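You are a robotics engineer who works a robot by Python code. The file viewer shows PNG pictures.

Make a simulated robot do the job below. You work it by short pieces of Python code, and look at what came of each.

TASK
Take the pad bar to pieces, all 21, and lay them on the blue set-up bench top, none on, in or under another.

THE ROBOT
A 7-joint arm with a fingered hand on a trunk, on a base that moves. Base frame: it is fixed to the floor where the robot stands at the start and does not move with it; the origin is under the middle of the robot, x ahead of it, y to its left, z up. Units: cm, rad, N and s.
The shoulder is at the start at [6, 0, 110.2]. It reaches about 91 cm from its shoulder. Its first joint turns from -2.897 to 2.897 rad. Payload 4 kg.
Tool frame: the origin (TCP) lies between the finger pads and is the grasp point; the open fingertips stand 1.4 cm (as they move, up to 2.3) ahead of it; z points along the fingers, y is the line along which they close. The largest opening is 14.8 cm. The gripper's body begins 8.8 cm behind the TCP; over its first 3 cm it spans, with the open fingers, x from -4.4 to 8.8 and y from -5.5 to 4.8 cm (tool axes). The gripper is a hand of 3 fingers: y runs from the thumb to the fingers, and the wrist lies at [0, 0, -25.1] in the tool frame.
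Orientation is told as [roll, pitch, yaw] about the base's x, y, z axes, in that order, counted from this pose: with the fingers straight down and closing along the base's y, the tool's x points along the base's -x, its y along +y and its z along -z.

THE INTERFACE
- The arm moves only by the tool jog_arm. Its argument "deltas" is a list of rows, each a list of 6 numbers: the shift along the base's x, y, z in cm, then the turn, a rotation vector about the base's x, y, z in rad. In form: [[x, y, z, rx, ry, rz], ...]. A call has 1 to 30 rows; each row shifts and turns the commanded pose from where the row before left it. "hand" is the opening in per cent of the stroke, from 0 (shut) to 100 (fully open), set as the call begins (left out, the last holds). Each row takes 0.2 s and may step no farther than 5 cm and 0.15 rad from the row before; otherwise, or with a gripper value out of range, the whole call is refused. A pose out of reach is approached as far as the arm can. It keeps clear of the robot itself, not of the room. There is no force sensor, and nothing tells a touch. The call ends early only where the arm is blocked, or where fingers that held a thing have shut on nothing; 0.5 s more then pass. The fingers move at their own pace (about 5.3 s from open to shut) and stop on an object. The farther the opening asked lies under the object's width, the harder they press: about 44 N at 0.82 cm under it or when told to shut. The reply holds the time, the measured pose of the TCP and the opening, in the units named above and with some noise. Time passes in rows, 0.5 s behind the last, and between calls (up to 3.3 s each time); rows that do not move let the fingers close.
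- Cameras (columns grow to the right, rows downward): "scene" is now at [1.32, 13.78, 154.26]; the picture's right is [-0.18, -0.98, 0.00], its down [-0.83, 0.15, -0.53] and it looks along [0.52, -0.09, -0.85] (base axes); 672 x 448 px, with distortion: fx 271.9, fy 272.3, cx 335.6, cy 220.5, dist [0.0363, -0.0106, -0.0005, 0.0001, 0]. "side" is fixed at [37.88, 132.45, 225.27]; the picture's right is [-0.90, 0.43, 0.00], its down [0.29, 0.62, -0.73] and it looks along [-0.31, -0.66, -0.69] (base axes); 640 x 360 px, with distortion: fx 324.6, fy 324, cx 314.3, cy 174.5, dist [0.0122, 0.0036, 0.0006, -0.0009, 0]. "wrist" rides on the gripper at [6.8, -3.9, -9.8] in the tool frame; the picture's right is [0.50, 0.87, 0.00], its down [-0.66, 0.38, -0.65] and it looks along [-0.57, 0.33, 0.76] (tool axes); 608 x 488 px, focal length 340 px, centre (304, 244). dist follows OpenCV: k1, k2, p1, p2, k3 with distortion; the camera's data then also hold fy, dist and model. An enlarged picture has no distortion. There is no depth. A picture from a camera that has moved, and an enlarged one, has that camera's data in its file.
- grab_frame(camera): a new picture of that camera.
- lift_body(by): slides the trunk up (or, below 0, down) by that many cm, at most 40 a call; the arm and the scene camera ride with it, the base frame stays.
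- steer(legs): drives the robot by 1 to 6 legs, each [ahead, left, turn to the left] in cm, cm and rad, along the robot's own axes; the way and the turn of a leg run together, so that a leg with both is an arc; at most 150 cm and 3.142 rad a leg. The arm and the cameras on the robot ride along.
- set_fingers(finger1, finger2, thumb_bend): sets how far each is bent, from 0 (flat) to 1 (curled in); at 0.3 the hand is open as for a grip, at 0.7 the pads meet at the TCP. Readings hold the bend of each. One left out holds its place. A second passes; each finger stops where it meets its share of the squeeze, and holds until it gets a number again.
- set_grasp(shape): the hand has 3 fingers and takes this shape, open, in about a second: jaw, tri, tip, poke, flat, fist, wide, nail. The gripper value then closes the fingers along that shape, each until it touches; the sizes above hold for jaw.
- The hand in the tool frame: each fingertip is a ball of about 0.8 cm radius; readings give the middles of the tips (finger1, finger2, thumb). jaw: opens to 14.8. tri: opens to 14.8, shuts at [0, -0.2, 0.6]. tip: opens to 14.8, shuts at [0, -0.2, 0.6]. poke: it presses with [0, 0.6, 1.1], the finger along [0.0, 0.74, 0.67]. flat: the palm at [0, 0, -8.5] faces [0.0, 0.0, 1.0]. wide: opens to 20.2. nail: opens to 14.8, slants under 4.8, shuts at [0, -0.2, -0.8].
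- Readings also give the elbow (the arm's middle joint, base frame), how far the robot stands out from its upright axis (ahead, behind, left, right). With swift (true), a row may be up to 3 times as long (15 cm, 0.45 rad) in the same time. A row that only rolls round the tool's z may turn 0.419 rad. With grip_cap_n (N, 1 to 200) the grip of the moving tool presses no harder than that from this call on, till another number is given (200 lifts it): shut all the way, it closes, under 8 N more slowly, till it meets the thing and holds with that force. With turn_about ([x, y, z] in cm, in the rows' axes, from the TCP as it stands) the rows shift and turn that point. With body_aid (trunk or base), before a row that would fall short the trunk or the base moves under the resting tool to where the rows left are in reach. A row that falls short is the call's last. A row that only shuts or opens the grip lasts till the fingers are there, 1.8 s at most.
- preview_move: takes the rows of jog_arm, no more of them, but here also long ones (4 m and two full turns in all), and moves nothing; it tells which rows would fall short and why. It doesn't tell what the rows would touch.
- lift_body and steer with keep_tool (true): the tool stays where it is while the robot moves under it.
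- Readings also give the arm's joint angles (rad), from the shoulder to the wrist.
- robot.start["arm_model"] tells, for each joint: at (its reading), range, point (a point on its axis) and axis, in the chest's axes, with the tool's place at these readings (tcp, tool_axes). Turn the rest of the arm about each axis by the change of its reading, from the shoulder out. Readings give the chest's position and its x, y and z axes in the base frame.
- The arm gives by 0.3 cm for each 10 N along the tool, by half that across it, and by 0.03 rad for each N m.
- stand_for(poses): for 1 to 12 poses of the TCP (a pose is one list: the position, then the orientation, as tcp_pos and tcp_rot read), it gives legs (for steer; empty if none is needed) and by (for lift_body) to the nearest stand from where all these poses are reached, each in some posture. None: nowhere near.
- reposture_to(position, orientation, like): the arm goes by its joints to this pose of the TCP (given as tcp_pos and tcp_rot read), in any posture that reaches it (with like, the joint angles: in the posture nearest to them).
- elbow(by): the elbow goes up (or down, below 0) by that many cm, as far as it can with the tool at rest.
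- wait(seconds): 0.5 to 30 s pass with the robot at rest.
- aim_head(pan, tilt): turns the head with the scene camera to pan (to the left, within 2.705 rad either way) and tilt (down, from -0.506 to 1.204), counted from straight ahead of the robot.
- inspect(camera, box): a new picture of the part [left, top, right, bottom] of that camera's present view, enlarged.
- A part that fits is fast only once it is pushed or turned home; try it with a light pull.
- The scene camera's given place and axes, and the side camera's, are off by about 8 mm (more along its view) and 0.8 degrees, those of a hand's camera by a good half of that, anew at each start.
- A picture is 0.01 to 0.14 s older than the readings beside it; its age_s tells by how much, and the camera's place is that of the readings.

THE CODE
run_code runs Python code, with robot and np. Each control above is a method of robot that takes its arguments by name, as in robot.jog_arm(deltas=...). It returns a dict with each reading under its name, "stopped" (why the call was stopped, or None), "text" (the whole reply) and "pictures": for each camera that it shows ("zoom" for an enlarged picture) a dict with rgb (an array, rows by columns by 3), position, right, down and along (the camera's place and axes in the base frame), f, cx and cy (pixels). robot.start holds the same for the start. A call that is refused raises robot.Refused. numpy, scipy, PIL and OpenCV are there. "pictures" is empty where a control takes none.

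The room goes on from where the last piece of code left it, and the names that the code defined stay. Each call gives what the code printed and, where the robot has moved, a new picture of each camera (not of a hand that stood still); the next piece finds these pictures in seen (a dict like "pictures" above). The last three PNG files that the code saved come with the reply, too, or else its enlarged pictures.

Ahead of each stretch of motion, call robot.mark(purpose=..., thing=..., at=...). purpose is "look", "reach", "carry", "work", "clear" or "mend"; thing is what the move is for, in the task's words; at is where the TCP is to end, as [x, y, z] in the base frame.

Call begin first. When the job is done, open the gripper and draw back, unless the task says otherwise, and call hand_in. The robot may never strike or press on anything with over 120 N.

Request:
begin()

```text
The code runs in /workdir/runs/start0.
clock: 0.0
tcp_pos: [32.08, -14.12, 123.68]
tcp_rot: [0.001, 0.002, -0.001]
gripper_width: 14.79
shape: jaw
bend: [0.3, 0.3, 0.3]
fingertips: [[7.07, 4.1, 0.52], [-7.08, 4.08, 0.6], [0.02, -8.18, 0.61]]
joint angles: [-0.934, -0.468, -0.949, 1.717, -0.379, 1.7, -1.583]
elbow: [0.31, -12.34, 141.09]
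trunk travel left (down, up): [-53.7, 5.3]
robot x, y, heading: [0.07, -0.03, 0.004]
stands out: [40.4, 28.5, 32.5, 26.1]
chest position: [-0.01, -0.04, 110.2]
chest axes: [[1.0, 0.0, 0.0], [0.0, 1.0, 0.0], [0.0, 0.0, 1.0]]
head pan, tilt: [-0.176, 1.012]
at 0 s; pictures: scene, wrist, side
```

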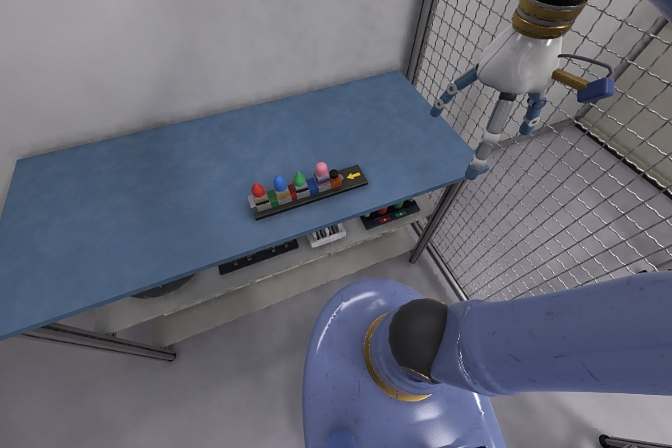

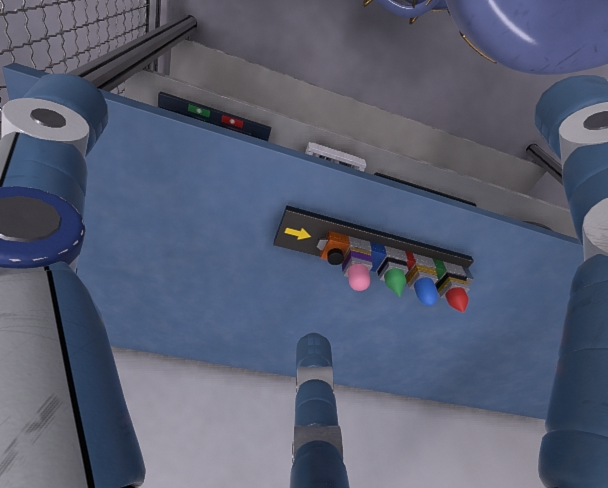

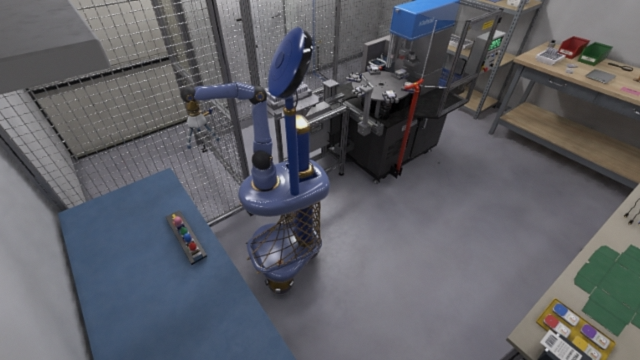

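```python
from PIL import Image
print(robot.start.keys())
print(robot.start.get('arm_model'))
r=robot.inspect(camera='scene',box=[240,140,380,234]); Image.fromarray(r['pictures']['zoom']['rgb']).save('a.png'); z1=r['pictures']['zoom']
print({k:v for k,v in z1.items() if k!='rgb'}, z1['rgb'].shape)
r=robot.inspect(camera='wrist',box=[270,180,490,340]); Image.fromarray(r['pictures']['zoom']['rgb']).save('b.png'); z2=r['pictures']['zoom']
r=robot.inspect(camera='side',box=[140,200,240,270]); Image.fromarray(r['pictures']['zoom']['rgb']).save('c.png'); z3=r['pictures']['zoom']
print(r['text'])
```

```text
dict_keys(['stopped', 'text', 'clock', 'tcp_pos', 'tcp_rot', 'gripper_width', 'shape', 'bend', 'fingertips', 'joint angles', 'elbow', 'trunk travel left (down, up)', 'robot x, y, heading', 'stands out', 'chest position', 'chest axes', 'head pan, tilt', 'pictures', 'arm_model'])
{'at': [-0.93288, -0.46705, -0.94946, 1.71758, -0.37804, 1.69995, -1.58371], 'range': [[-2.86234, 2.86234], [-1.46608, 2.05949], [-2.56563, 2.56563], [0.03491, 2.56563], [-2.86234, 2.86234], [-2.00713, 2.00713], [-3.00197, 3.00197]], 'point': [[6.0, 0.0, -16.17], [6.0, 0.0, 0.02], [3.29, -3.65, 9.04], [0.49, -12.42, 31.03], [10.3, -13.9, 35.73], [32.11, -14.18, 38.56], [32.1, -14.18, 31.56]], 'axis': [[0.0, 0.0, -1.0], [-0.8033, 0.5955, 0.0], [-0.2681, -0.3617, 0.8929], [-0.0353, 0.9299, 0.3661], [0.9916, -0.013, 0.1286], [0.0131, 0.9999, 0.0001], [-0.0002, 0.0001, -1.0]], 'slides': [False, False, False, False, False, False, False], 'tcp': [32.1, -14.18, 13.49], 'tool_axes': [[-1.0, 0.0002, 0.0002], [0.0002, 1.0, 0.0001], [-0.0002, 0.0001, -1.0]]}
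{'position': array([  1.32,  13.78, 154.26]), 'right': array([-0.1759, -0.9844,  0.    ]), 'down': array([-0.8349,  0.1492, -0.5298]), 'along': array([ 0.5215, -0.0932, -0.8481]), 'f': 1302.4, 'cx': 457.8, 'cy': 383.4, 'age_s': 0.042} (448, 672, 3)
5.12 times; it has an f, cx and cy of its own
at 0 s; pictures: a.png, b.png, c.png
```

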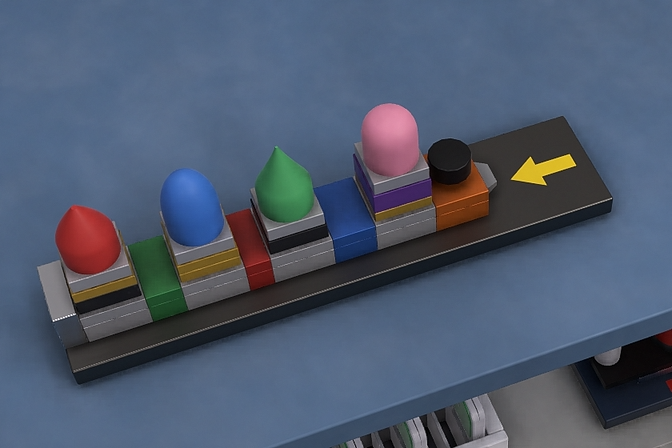

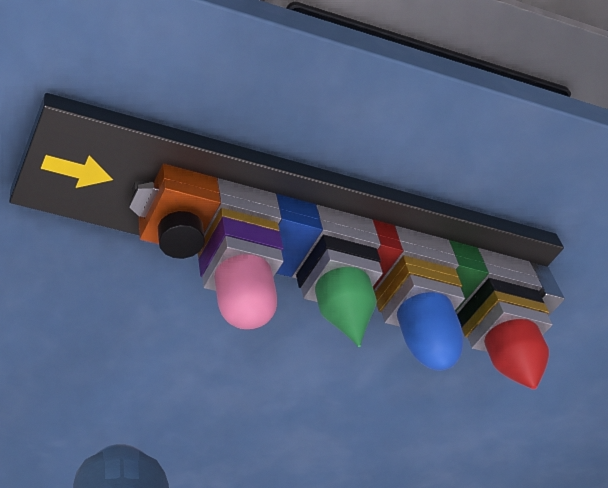

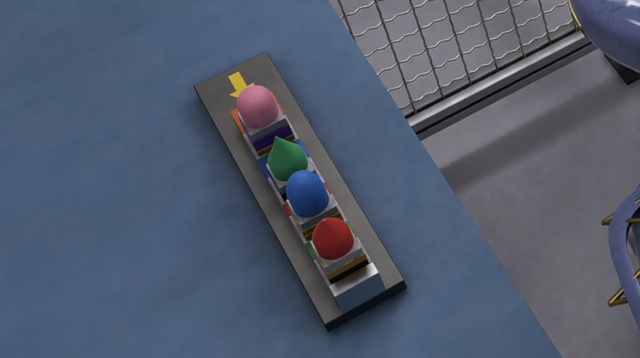

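```python
def zoom(cam,box,name=None,up=1):
    r=robot.inspect(camera=cam,box=box); z=r['pictures']['zoom']
    if name:
        im=Image.fromarray(z['rgb'])
        if up!=1: im=im.resize((int(im.width*up),int(im.height*up)),Image.LANCZOS)
        im.save(name)
    return z
za=zoom('scene',[243,170,309,214],'a.png',1.6)
zb=zoom('scene',[288,155,354,199],'b.png',1.6)
zc=zoom('wrist',[310,220,410,300],'c.png',1.6)
```

```text
at 0 s; pictures: a.png, b.png, c.png
```

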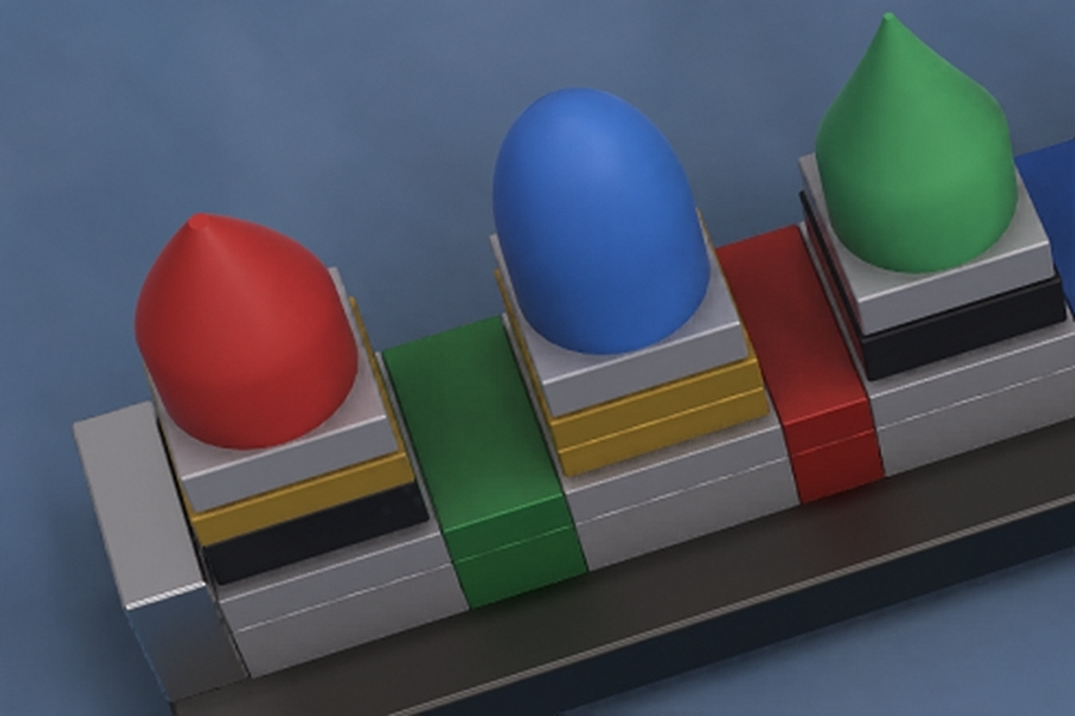

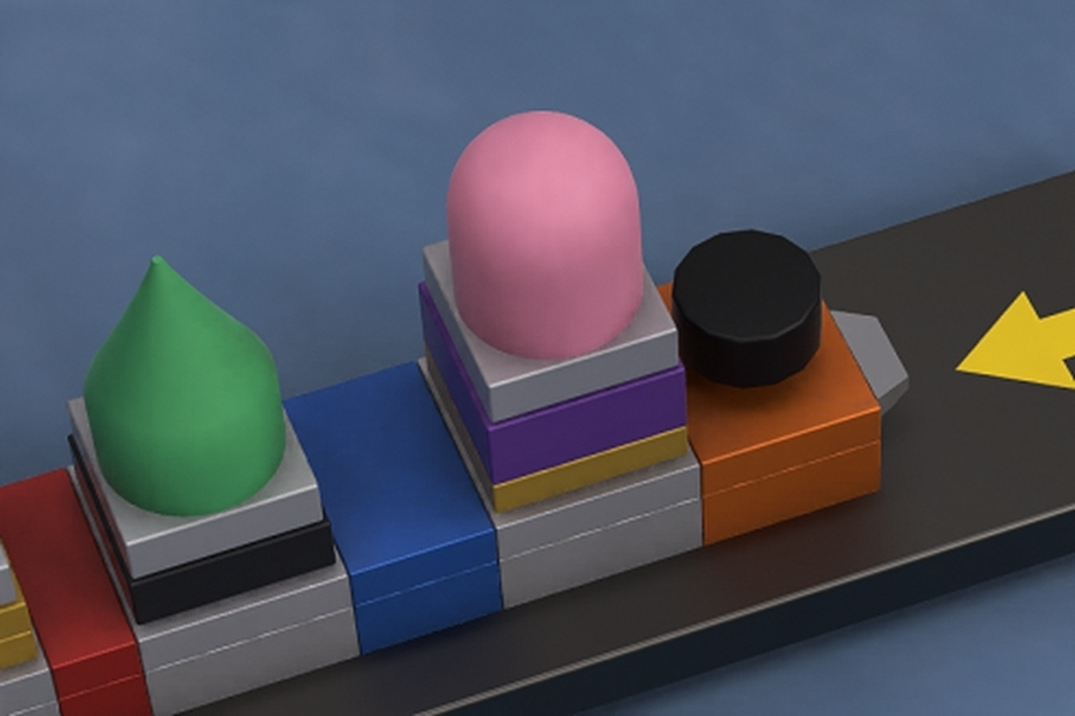

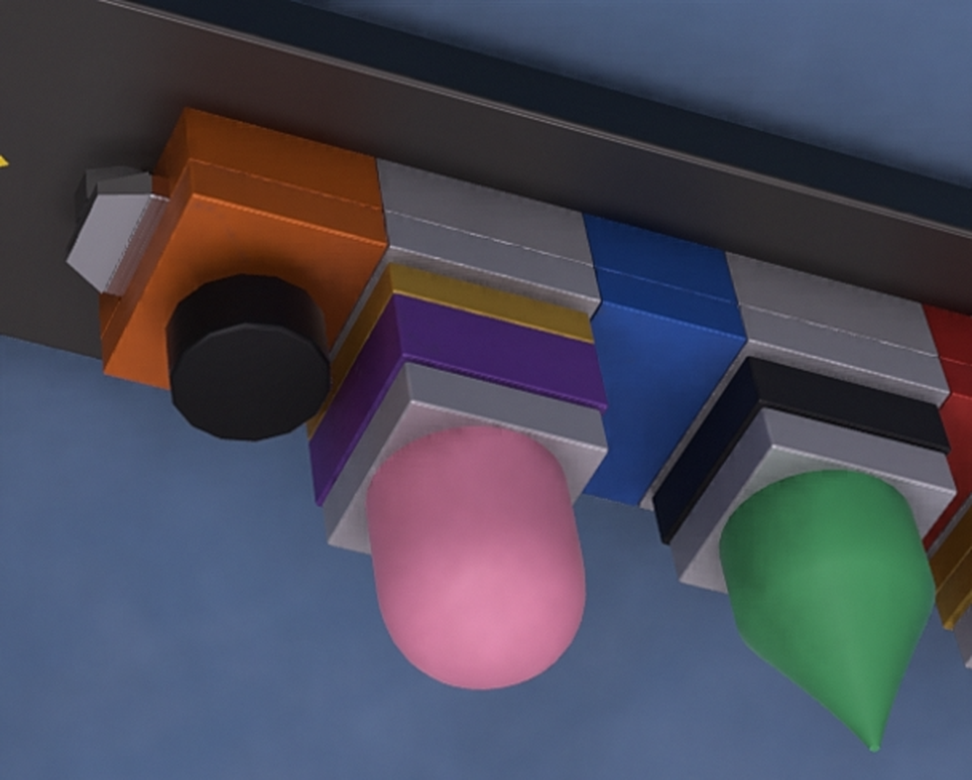

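```python
zd=zoom('wrist',[390,240,485,316],'a.png',1.6)
ze=zoom('side',[160,208,216,240],'b.png',1.6)
zf=zoom('side',[165,232,221,264],'c.png',1.6)
```

```text
at 0 s; pictures: a.png, b.png, c.png
```

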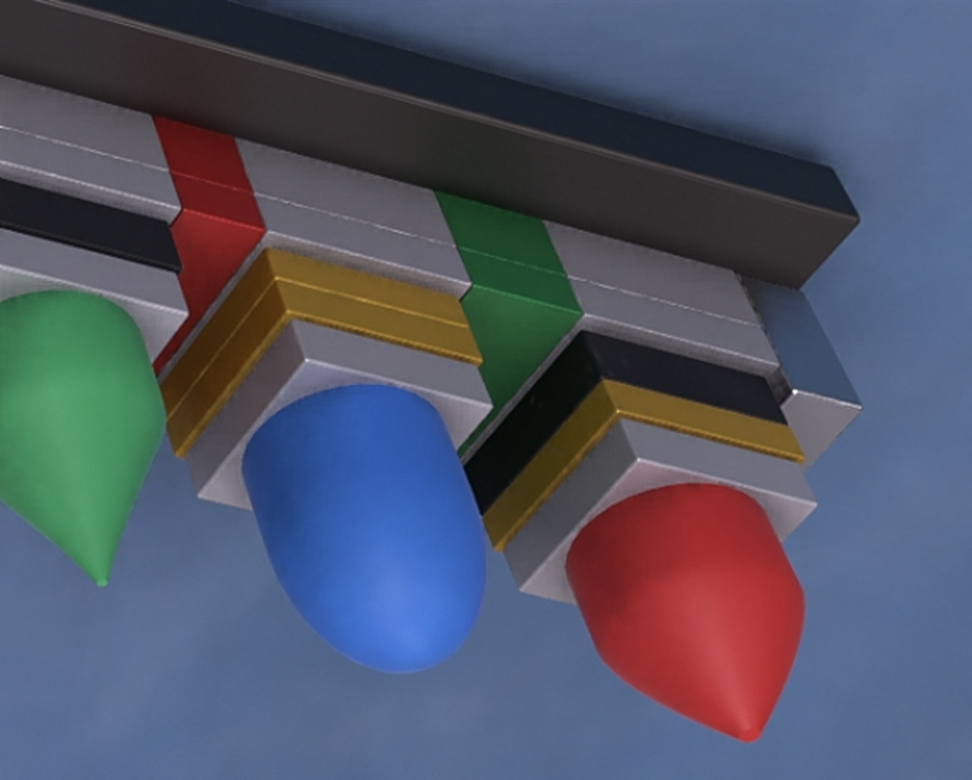

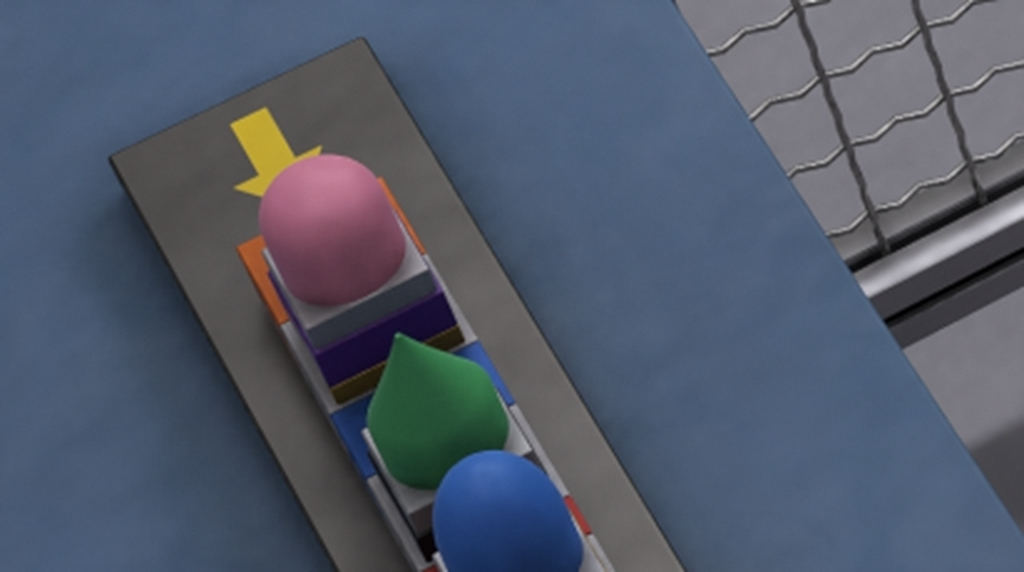

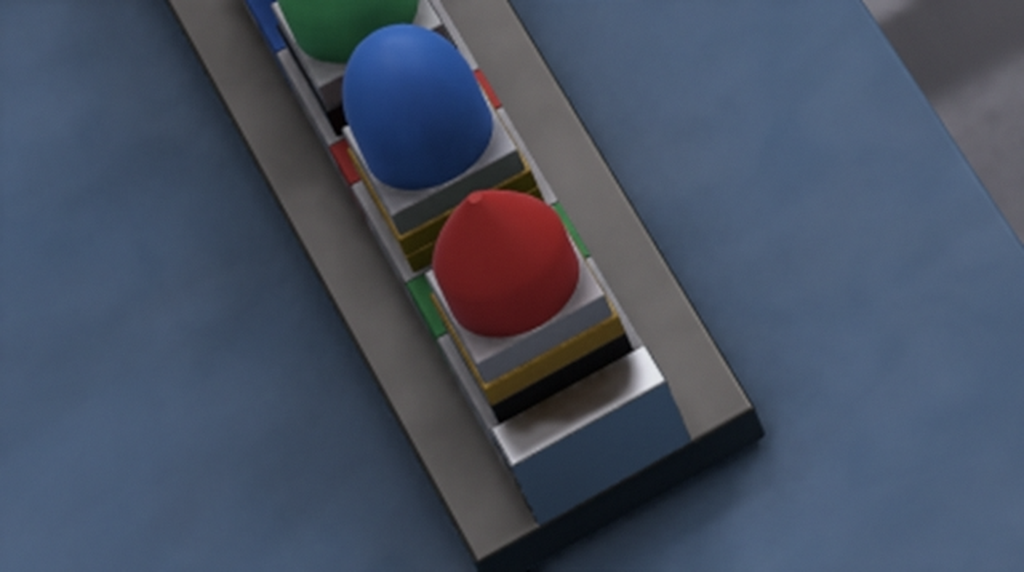

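```python
np.set_printoptions(precision=2,suppress=True,linewidth=150)
def ray(p,u,v,up=1):
    if up!=1: u=(u+.5)/up-.5; v=(v+.5)/up-.5
    d=np.array(p['along'])+np.array(p['right'])*(u-p['cx'])/p['f']+np.array(p['down'])*(v-p['cy'])/p.get('fy',p['f'])
    return np.array(p['position'],float),d/np.linalg.norm(d)
def tri(rs):
    A=np.zeros((3,3));b=np.zeros(3)
    for o,d in rs:
        M=np.eye(3)-np.outer(d,d);A+=M;b+=M@o
    x=np.linalg.solve(A,b)
    return x,np.array([np.linalg.norm(np.cross(x-o,d)) for o,d in rs])
def onz(p,u,v,z,up=1):
    o,d=ray(p,u,v,up);return o+d*(z-o[2])/d[2]
def proj(p,X):
    q=np.array(X,float)-p['position'];z=q@p['along']
    return np.stack([p['cx']+p['f']*(q@p['right'])/z,p['cy']+p.get('fy',p['f'])*(q@p['down'])/z],-1)
print('NR',tri([ray(z1,612,198),ray(z2,45,107),ray(z3,266,52)]),tri([ray(z1,612,198),ray(z2,45,107)]))
print('FR',tri([ray(z1,564,117),ray(z2,10,201),ray(z3,193,86)]),tri([ray(z1,564,117),ray(z2,10,201)]))
print('NL',tri([ray(z1,74,371),ray(z2,564,247),ray(z3,406,283)]),tri([ray(z1,74,371),ray(z2,564,247)]))
print('green tip',tri([ray(zb,156,258,1.6),ray(zc,875,748,1.6),ray(ze,399,336,1.6)]),tri([ray(zb,156,258,1.6),ray(zc,875,748,1.6)]))
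print('red tip',tri([ray(za,198,219,1.6),ray(zd,749,736,1.6),ray(zf,475,198,1.6)]),tri([ray(za,198,219,1.6),ray(zd,749,736,1.6)]))
for n,a,b in [('or top NR',(880,406),(192,194)),('or bot NR',(879,489),(187,108)),('or top NL',(700,460),(387,243)),('or bot NL',(704,542),(377,156)),('pinkbase NR',(677,329),(411,401)),('pinkbase NL',(489,389),(606,449)),('knob',(747,283),(250,381))]:
    print(n,tri([ray(zb,*a,1.6),ray(zc,*b,1.6)]))
print({k:v for k,v in robot.start['pictures']['wrist'].items() if k!='rgb'})
print({k:v for k,v in robot.start['pictures']['scene'].items() if k!='rgb'})
```

```text
NR (array([54.77, -5.13, 87.62]), array([0.99, 0.67, 0.5 ])) (array([52.78, -5.32, 90.34]), array([0.16, 0.16]))
FR (array([62.5 , -3.61, 87.54]), array([0.99, 0.7 , 0.48])) (array([60.06, -3.86, 90.32]), array([0.11, 0.11]))
NL (array([47.32, 30.2 , 87.66]), array([0.95, 0.74, 0.52])) (array([46.1 , 28.82, 89.72]), array([0.24, 0.24]))
green tip (array([54.32, 15.91, 97.28]), array([0.83, 0.64, 0.48])) (array([52.89, 15.06, 98.91]), array([0.12, 0.12]))
red tip (array([51.9 , 27.57, 97.31]), array([0.79, 0.66, 0.46])) (array([50.65, 26.47, 98.78]), array([0.18, 0.18]))
or top NR (array([53.03,  2.66, 92.42]), array([0.13, 0.13]))
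or bot NR (array([52.95,  2.66, 90.23]), array([0.16, 0.16]))
or top NL (array([52.41,  6.07, 92.33]), array([0.1, 0.1]))
or bot NL (array([52.29,  6.06, 90.17]), array([0.13, 0.13]))
pinkbase NR (array([52.74,  6.37, 95.58]), array([0.13, 0.13]))
pinkbase NL (array([52.12,  9.78, 95.44]), array([0.16, 0.16]))
knob (array([54.77,  4.78, 94.17]), array([0.09, 0.09]))
{'position': array([ 25.2 , -18.11, 133.45]), 'right': array([-0.5 ,  0.87, -0.  ]), 'down': array([0.65, 0.38, 0.65]), 'along': array([ 0.57,  0.33, -0.76]), 'f': 339.9, 'cx': 304.0, 'cy': 244.0, 'age_s': 0.023}
{'position': array([  1.32,  13.78, 154.26]), 'right': array([-0.18, -0.98,  0.  ]), 'down': array([-0.83,  0.15, -0.53]), 'along': array([ 0.52, -0.09, -0.85]), 'f': 271.9, 'cx': 335.6, 'cy': 220.5, 'fy': 272.3, 'dist': array([ 0.04, -0.01, -0.  ,  0.  ,  0.  ]), 'model': 'radial', 'age_s': 0.042}
at 0 s; pictures: none, as the robot has not moved
```

```python
h1=zoom('scene',[400,0,670,190],'a.png',1.6)
h2=zoom('side',[160,90,250,160],'b.png',1.6)
h3=zoom('scene',[420,90,560,185],'c.png',1.6)
print(robot.start['text'])
print([m for m in dir(robot) if not m.startswith('_')])
print({k:v for k,v in zc.items() if k!='rgb'})
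for k in ['right','down','along','position']: print(list(zc[k]), list(robot.start['pictures']['wrist'][k]))
```

```text
clock: 0.0
tcp_pos: [32.08, -14.12, 123.68]
tcp_rot: [0.001, 0.002, -0.001]
gripper_width: 14.79
shape: jaw
bend: [0.3, 0.3, 0.3]
fingertips: [[7.07, 4.1, 0.52], [-7.08, 4.08, 0.6], [0.02, -8.18, 0.61]]
joint angles: [-0.934, -0.468, -0.949, 1.717, -0.379, 1.7, -1.583]
elbow: [0.31, -12.34, 141.09]
trunk travel left (down, up): [-53.7, 5.3]
robot x, y, heading: [0.07, -0.03, 0.004]
stands out: [40.4, 28.5, 32.5, 26.1]
chest position: [-0.01, -0.04, 110.2]
chest axes: [[1.0, 0.0, 0.0], [0.0, 1.0, 0.0], [0.0, 0.0, 1.0]]
head pan, tilt: [-0.176, 1.012]
['Refused', 'start']
{'position': array([ 25.2 , -18.11, 133.45]), 'right': array([-0.5 ,  0.87, -0.  ]), 'down': array([0.65, 0.38, 0.65]), 'along': array([ 0.57,  0.33, -0.76]), 'f': 2066.7, 'cx': -36.5, 'cy': 146.7, 'age_s': 0.023}
[np.float64(-0.5), np.float64(0.866), np.float64(-0.0004)] [np.float64(-0.5), np.float64(0.866), np.float64(-0.0004)]
[np.float64(0.6545), np.float64(0.3782), np.float64(0.6546)] [np.float64(0.6545), np.float64(0.3782), np.float64(0.6546)]
[np.float64(0.5671), np.float64(0.3271), np.float64(-0.7559)] [np.float64(0.5671), np.float64(0.3271), np.float64(-0.7559)]
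[np.float64(25.2), np.float64(-18.11), np.float64(133.45)] [np.float64(25.2), np.float64(-18.11), np.float64(133.45)]
at 0 s; pictures: a.png, b.png, c.png
```

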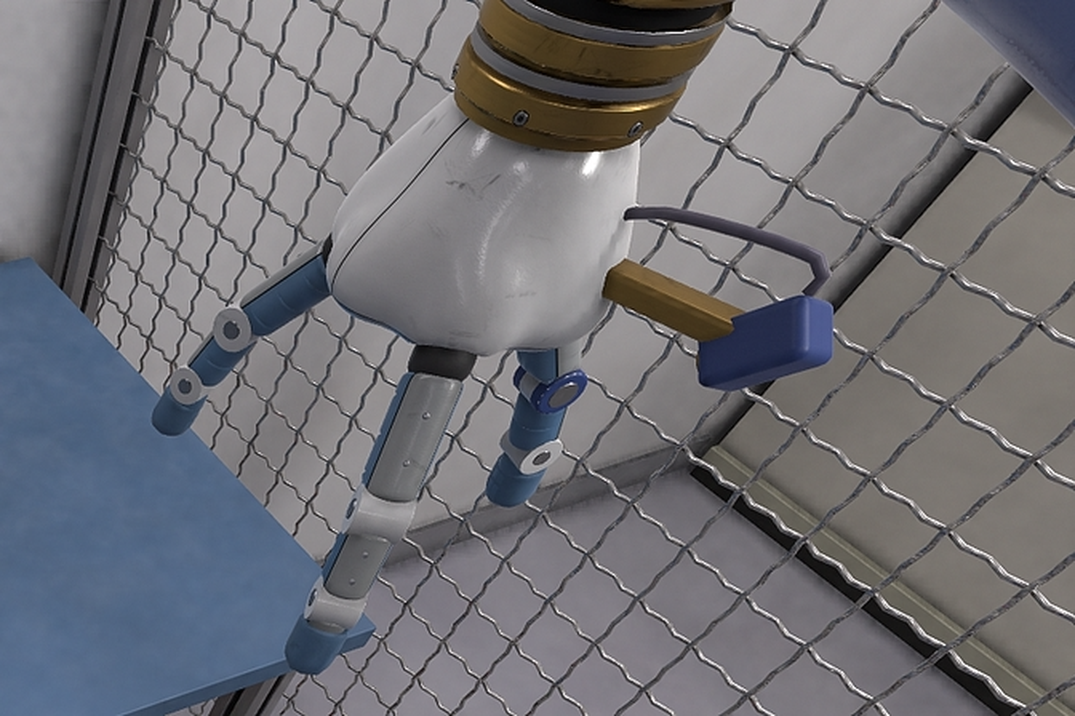

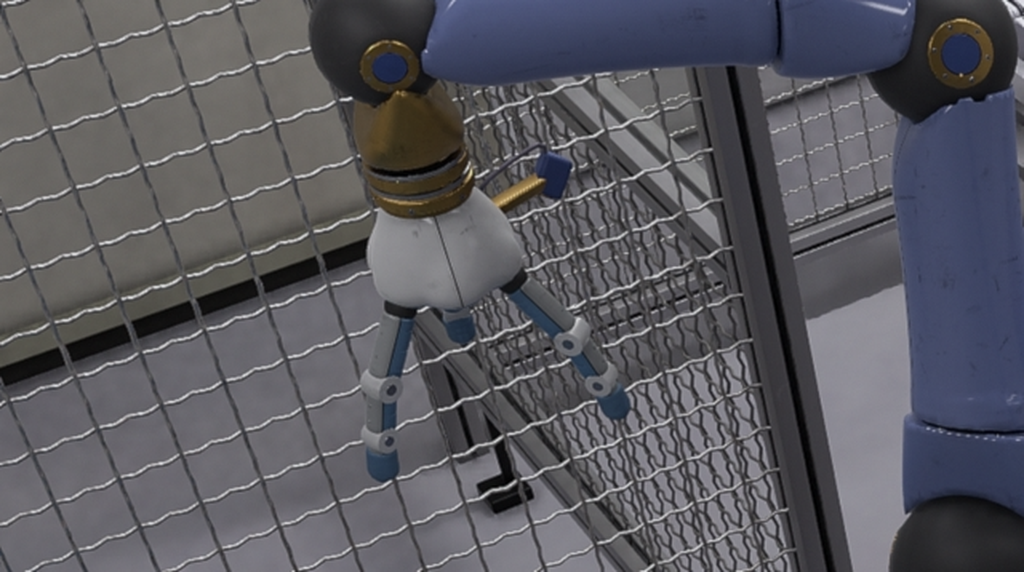

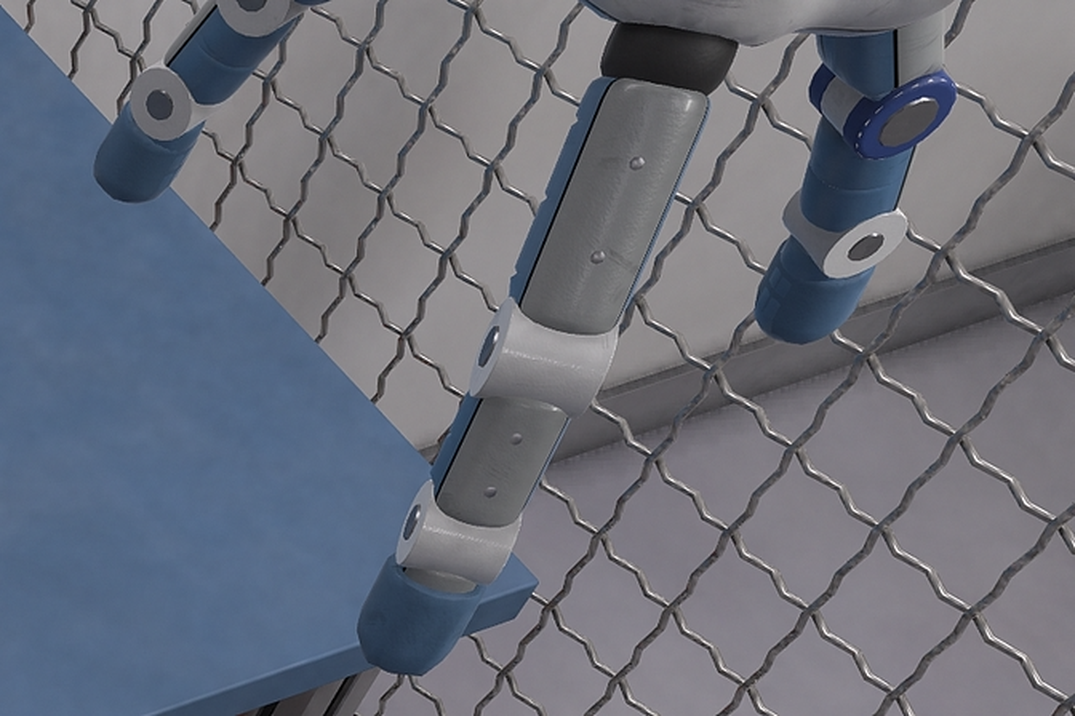

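```python
import cv2
S0=robot.start['pictures']
def und(p,u,v):
    if 'dist' not in p: return u,v
    K=np.array([[p['f'],0,p['cx']],[0,p['fy'],p['cy']],[0,0,1]])
    q=cv2.undistortPoints(np.array([[[u,v]]],float),K,np.array(p['dist']),P=K)[0,0]
    return q[0],q[1]
for n,uv in [('FL',(17,160)),('FR',(398,71)),('NR',(486,170)),('Nmid',(0,335))]:
    print(n,onz(S0['scene'],*und(S0['scene'],*uv),87.5))
for n,uv in [('FR',(59,212)),('NR',(171,168)),('N',(295,359))]:
    print(n,onz(S0['side'],*und(S0['side'],*uv),86.5))
for n,uv in [('NR',(3,67)),('N',(580,244)),('F',(545,418))]:
    print(n,onz(S0['wrist'],*uv,87.5))
print('chest front',onz(S0['scene'],*und(S0['scene'],360,281),90))
h2=zoom('side',[200,130,380,310],'b.png',1.6)
h1=zoom('scene',[0,180,520,448],'a.png',1.6)
```

```text
FL [ 83.29 104.28  87.5 ]
FR [112.58 -33.53  87.5 ]
NR [ 52.72 -44.8   87.5 ]
Nmid [25.83 85.71 87.5 ]
FR [114.56 -32.56  86.5 ]
NR [ 54.6  -43.82  86.5 ]
N [26.48 91.03 86.5 ]
NR [ 53.24 -44.79  87.5 ]
N [34.99 44.49 87.5 ]
F [ 84.96 105.72  87.5 ]
chest front [22.65  3.91 90.  ]
at 0 s; pictures: b.png, a.png
```

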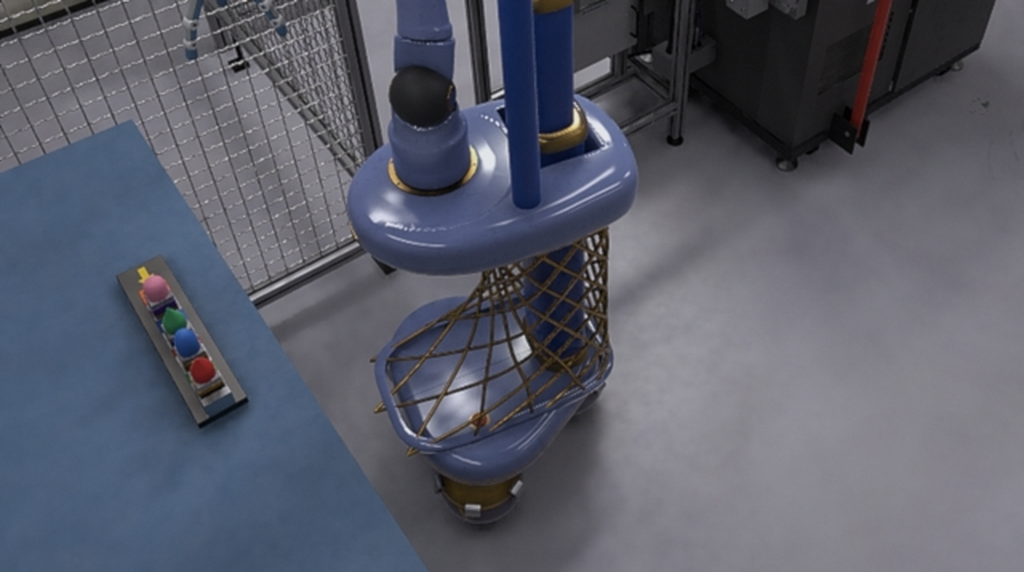

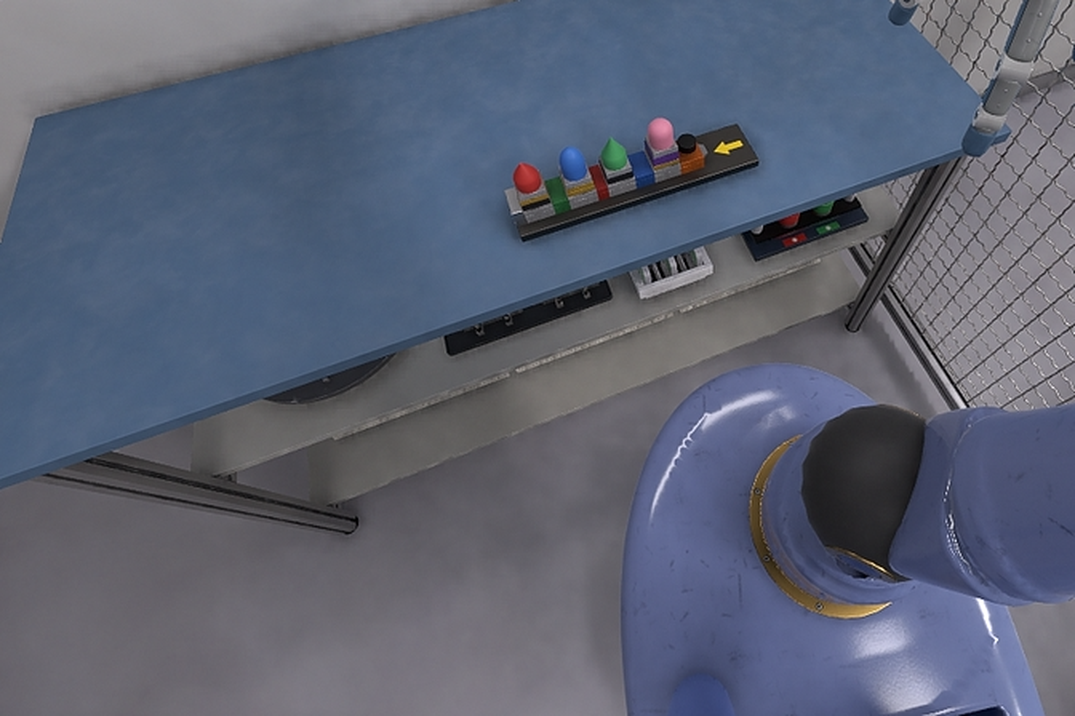

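```python
VIEWS=[]
for n,z,c in [('z1',z1,'scene'),('za',za,'scene'),('zb',zb,'scene'),('z2',z2,'wrist'),('zc',zc,'wrist'),('zd',zd,'wrist'),('z3',z3,'side'),('ze',ze,'side'),('zf',zf,'side')]:
    z['cam']=c; z['name']=n; VIEWS.append(z)
# keep sharp pictures of the open fingertips for calibration
T0={'s_f2':zoom('scene',[410,85,476,129]),'s_f1':zoom('scene',[445,145,511,189]),'s_th':zoom('scene',[495,100,561,144]),
    'w_f2':zoom('wrist',[262,315,364,397]),'w_th':zoom('wrist',[0,55,150,175]),'w_f1':zoom('wrist',[458,55,608,175])}
robot.mark(purpose='reach',thing='pad bar',at=[40,-7,123.7])
r=robot.steer(legs=[[8,0.8,0.207]])
print(r['text'])
```

```text
clock: 1.4
tcp_pos: [42.32, -5.54, 123.58]
tcp_rot: [0.0, -0.001, 0.205]
gripper_width: 14.79
shape: jaw
bend: [0.3, 0.3, 0.3]
fingertips: [[7.07, 4.1, 0.52], [-7.08, 4.08, 0.6], [0.02, -8.18, 0.61]]
joint angles: [-0.934, -0.468, -0.949, 1.717, -0.379, 1.7, -1.583]
elbow: [11.02, -10.36, 140.99]
trunk travel left (down, up): [-53.7, 5.3]
robot x, y, heading: [7.79, 1.93, 0.201]
stands out: [40.4, 34.6, 32.5, 29.5]
chest position: [8.02, 1.51, 110.02]
chest axes: [[0.9788, 0.2049, -0.0005], [-0.2049, 0.9788, -0.0001], [0.0004, 0.0002, 1.0]]
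head pan, tilt: [-0.176, 1.012]
at 1 s; pictures: scene, wrist, side, 019_zoom.png, 020_zoom.png, 021_zoom.png
```

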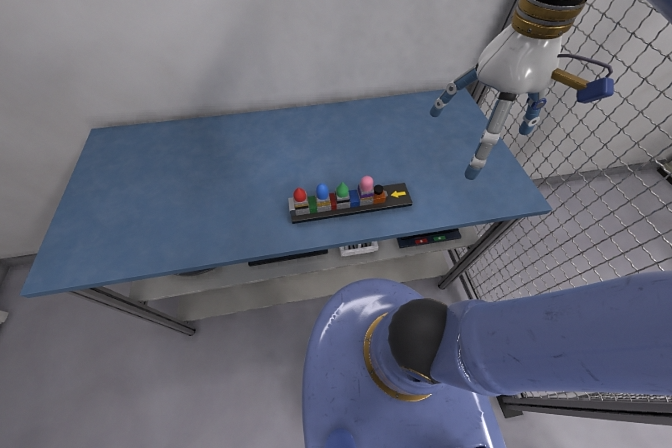

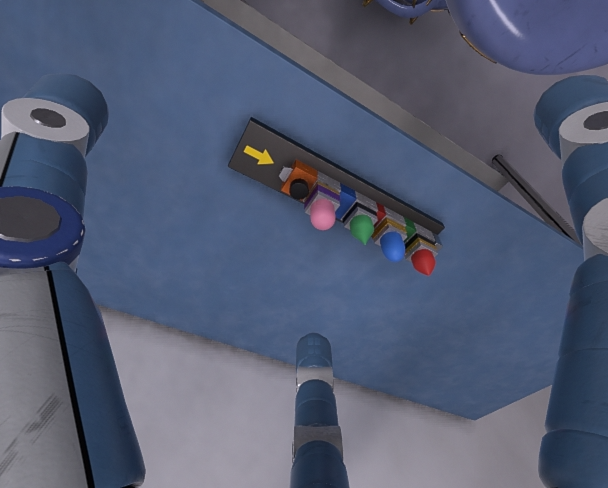

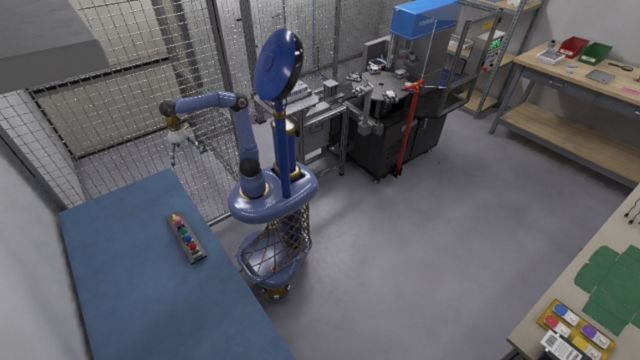

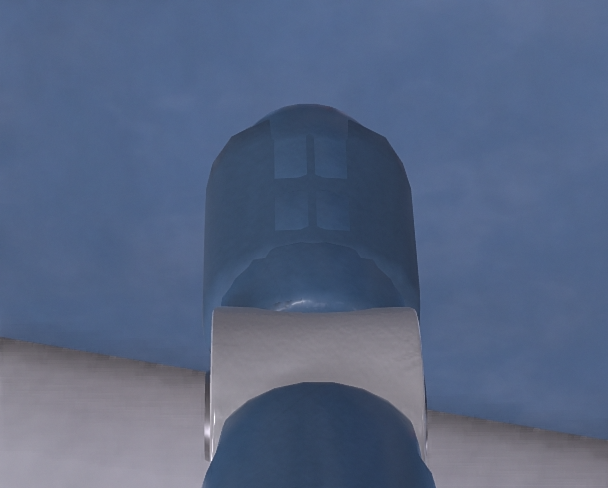

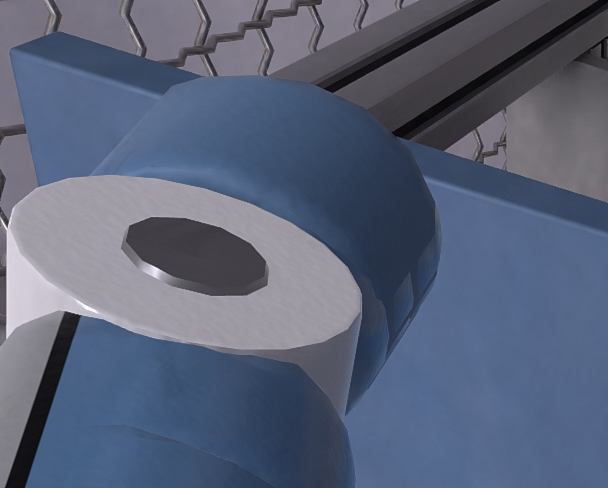

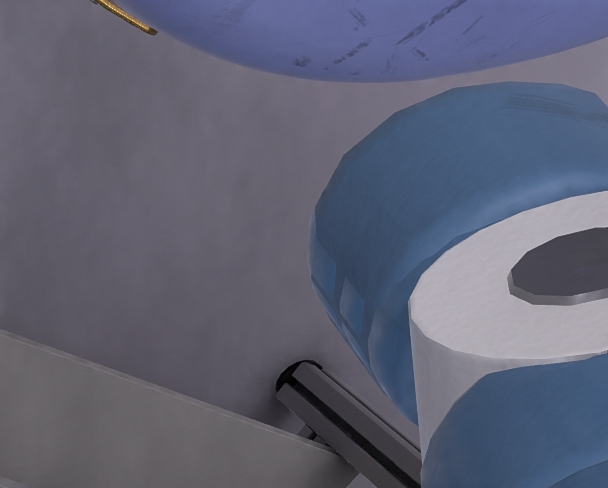

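```python
from scipy.spatial.transform import Rotation as Rot
def keep(cam,box,name,save=None,up=1.6):
    z=zoom(cam,box,save,up); z['cam']=cam; z['name']=name; VIEWS.append(z); return z
keep('scene',[280,160,420,254],'s1all'); keep('scene',[283,172,363,226],'s1L'); keep('scene',[338,166,418,220],'s1R')
keep('wrist',[220,105,450,290],'w1all'); keep('wrist',[222,110,372,235],'w1R'); keep('wrist',[320,178,450,282],'w1L')
S1=dict(seen)
# tool pose from the wrist camera's data
w=z2; Rc0=np.stack([w['right'],w['down'],w['along']],1)
Rt0=np.array(robot.start['arm_model']['tool_axes']).T
print(Rt0.T@Rc0, Rt0.T@(w['position']-np.array([32.1,-14.18,13.49])-np.array([-0.01,-0.04,110.2])))
w=VIEWS[-1]; Rc=np.stack([w['right'],w['down'],w['along']],1)
al=np.array([-0.6547*np.cos(np.pi/6),0.6547*0.5,0.7559]); rt=np.array([0.5,np.sqrt(.75),0]); RTC=np.stack([rt,np.cross(al,rt),al],1)
Rt=Rc@RTC.T; print(np.round(Rt,4).tolist(), Rt.T@(w['position']-np.array(r['tcp_pos'])))
R0=np.diag([-1.,1,-1])
def Rz(a): return Rot.from_rotvec([0,0,a]).as_matrix()
def rows_path(P,R_from=None,R_to=None,vmax=4.0,acc=1.3,wmax=0.14,v0=0.8,v1=0.8,blend=2.5,rot_span=(0,1)):
    P=[np.array(p,float) for p in P]
    pts=[P[0]]
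    for i in range(1,len(P)-1):
        a,b,c=P[i-1],P[i],P[i+1]; la=np.linalg.norm(b-a); lc=np.linalg.norm(c-b)
        if la<1e-6 or lc<1e-6: continue
        p0=b+(a-b)/la*min(blend,la*0.5); p1=b+(c-b)/lc*min(blend,lc*0.5)
        for t in np.linspace(0,1,12): pts.append((1-t)**2*p0+2*t*(1-t)*b+t*t*p1)
    pts.append(P[-1]); pts=np.array(pts)
    s=np.r_[0,np.cumsum(np.linalg.norm(np.diff(pts,axis=0),axis=1))]; L=max(s[-1],1e-6)
    rv=np.zeros(3) if R_to is None else Rot.from_matrix(R_to@R_from.T).as_rotvec()
    ss=np.linspace(0,L,400); v=np.minimum(vmax,np.minimum(np.sqrt(v0**2*0.25+2*acc*ss),np.sqrt(v1**2*0.25+2*acc*(L-ss))))
    t=np.r_[0,np.cumsum(np.diff(ss)/(0.5*(v[1:]+v[:-1])))]
    n=max(1,int(np.ceil(t[-1])))
    while True:
        sk=np.interp(np.linspace(0,t[-1],n+1),t,ss)
        fr=np.clip((np.linspace(0,1,n+1)*0.5+0.5*sk/L-rot_span[0])/(rot_span[1]-rot_span[0]),0,1)
        if np.max(np.diff(fr))*np.linalg.norm(rv)<=wmax: break
        n+=1
    Q=np.stack([np.interp(sk,s,pts[:,k]) for k in range(3)],1)
    return np.c_[np.diff(Q,axis=0),np.outer(np.diff(fr),rv)]
YAW=0.207-np.pi/2
RG=Rz(YAW)@R0
tgt=np.array([51.9,27.6,105])
rows=rows_path([r['tcp_pos'],tgt],Rt,RG)
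print(len(rows)); print(robot.preview_move(deltas=rows.tolist())['text'])
```

```text
[[ 0.5  -0.65 -0.57]
 [ 0.87  0.38  0.33]
 [ 0.   -0.65  0.76]] [ 6.89 -3.89 -9.76]
[[-0.979, -0.2037, -0.0012], [-0.2037, 0.979, -0.0021], [0.0016, -0.0019, -1.0]] [ 6.8 -4.  -9.9]
13
every row is in reach
fingertips at the last pose, as now bent (base frame): [[54.4, 35.3, 104.5], [57.3, 21.4, 104.5], [43.8, 25.8, 104.5]]
at 1 s; pictures: scene, wrist, side, 027_zoom.png, 028_zoom.png, 029_zoom.png
```

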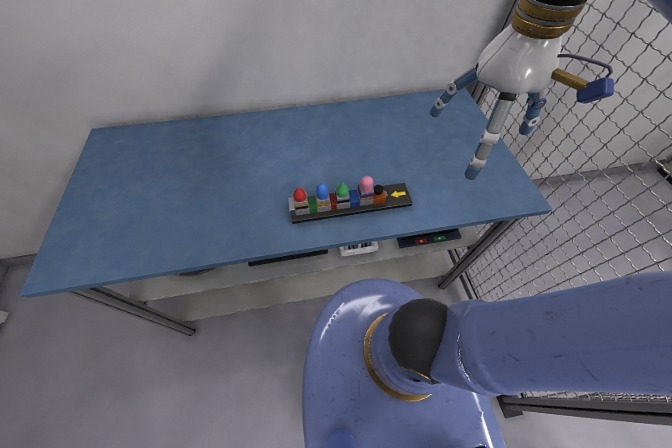

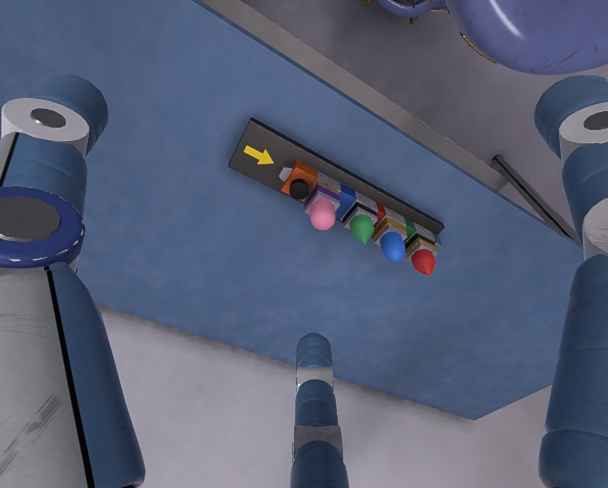

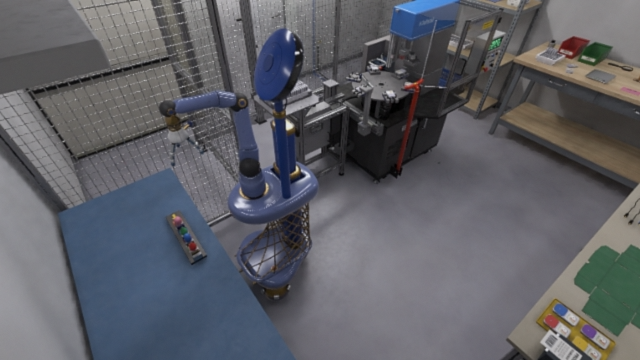

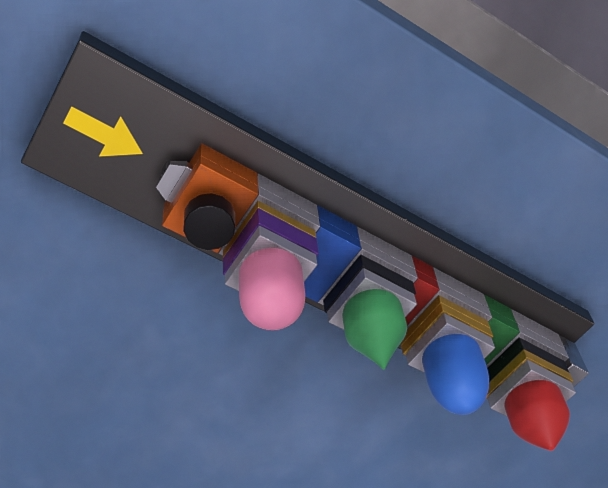

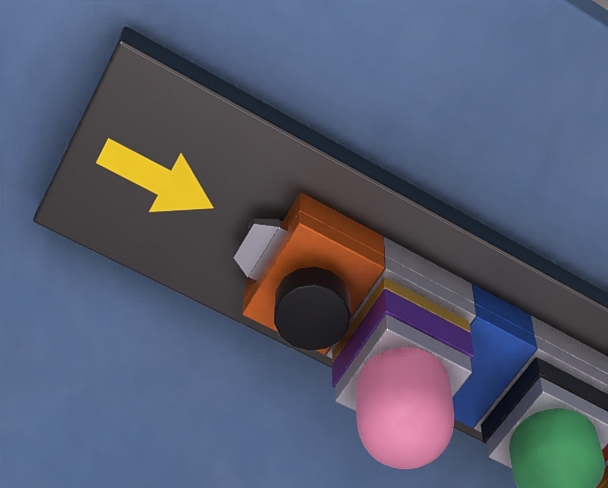

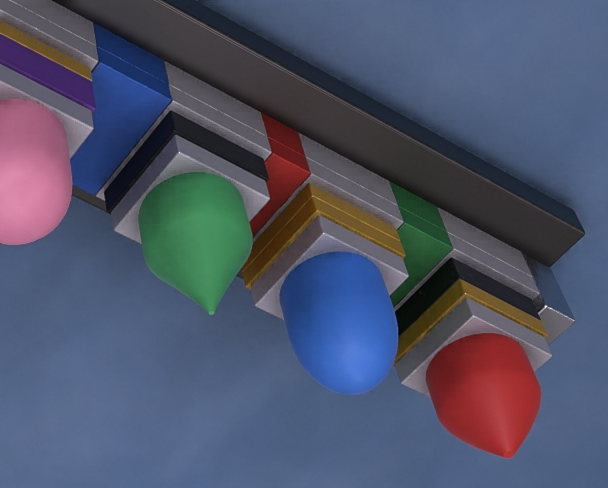

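```python
for i in range(3):
    g=robot.grab_frame(camera='wrist'); p=g['pictures']['wrist']; print(list(g.keys()), p['position'], p['along'].tolist(), g.get('tcp_pos'))
robot.mark(purpose='reach',thing='red pad',at=[51.9,27.6,95])
rows=rows_path([r['tcp_pos'],tgt],Rz(0.206)@R0,RG)
r=robot.jog_arm(deltas=rows.tolist(),hand=38)
print(r['text'])
```

```text
['stopped', 'text', 'taken', 'pictures'] [ 36.49 -10.82 133.5 ] [0.4875, 0.4344, -0.7574] None
['stopped', 'text', 'taken', 'pictures'] [ 36.49 -10.82 133.5 ] [0.4875, 0.4344, -0.7574] None
['stopped', 'text', 'taken', 'pictures'] [ 36.49 -10.82 133.5 ] [0.4875, 0.4344, -0.7574] None
clock: 4.5
tcp_pos: [51.71, 27.51, 105.0]
tcp_rot: [-0.001, 0.002, -1.367]
gripper_width: 5.72
shape: jaw
bend: [0.55, 0.55, 0.55]
fingertips: [[3.2, 1.85, 0.6], [-3.15, 1.87, 0.55], [0.01, -3.6, 0.6]]
joint angles: [-0.946, 0.421, -0.75, 1.682, 0.311, 1.164, 0.115]
elbow: [22.63, 16.55, 139.82]
joints allow a turn about the tool's z of: [3.491, -3.316]
trunk travel left (down, up): [-53.7, 5.3]
robot x, y, heading: [7.76, 1.92, 0.201]
stands out: [53.0, 34.6, 32.5, 29.5]
chest position: [7.89, 1.63, 110.2]
chest axes: [[0.9789, 0.2043, 0.0], [-0.2043, 0.9789, -0.0001], [0.0, 0.0001, 1.0]]
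head pan, tilt: [-0.176, 1.012]
at 4 s; pictures: scene, wrist, side
```

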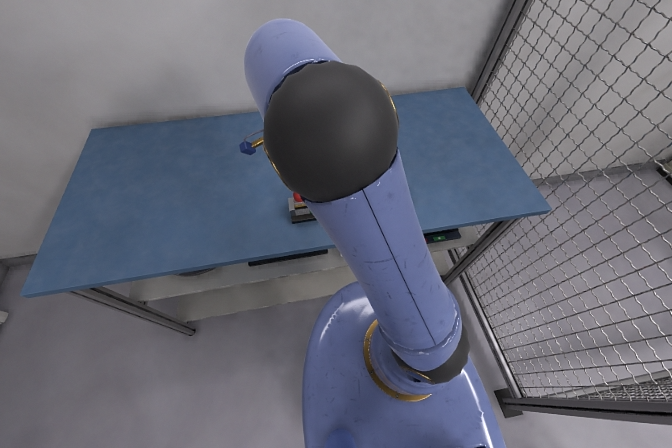

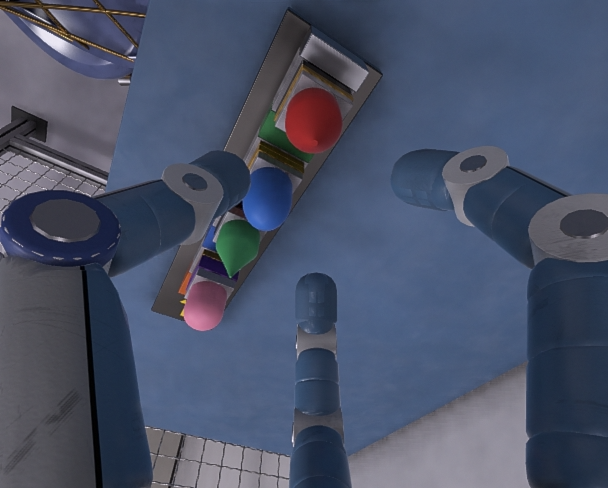

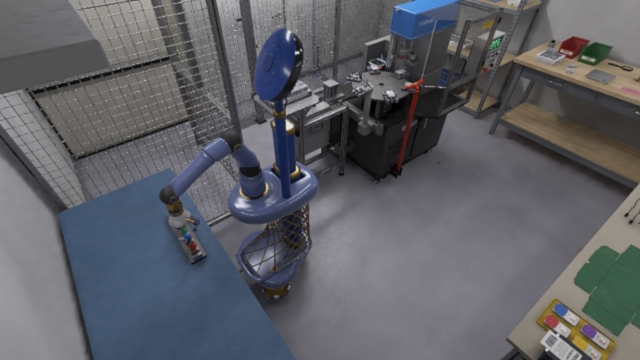

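```python
R2=r; S2=dict(seen)
keep('wrist',[225,0,415,152],'w2L','a.png')
keep('wrist',[110,180,310,340],'w2R','b.png')
keep('side',[135,195,255,263],'d2','c.png')
keep('side',[160,208,216,240],'d2h')
keep('wrist',[150,130,270,226],'w2th');keep('wrist',[380,120,520,232],'w2f1');keep('wrist',[262,262,372,350],'w2f2')
V={v['name']:v for v in VIEWS}
```

```text
at 4 s; pictures: a.png, b.png, c.png
```

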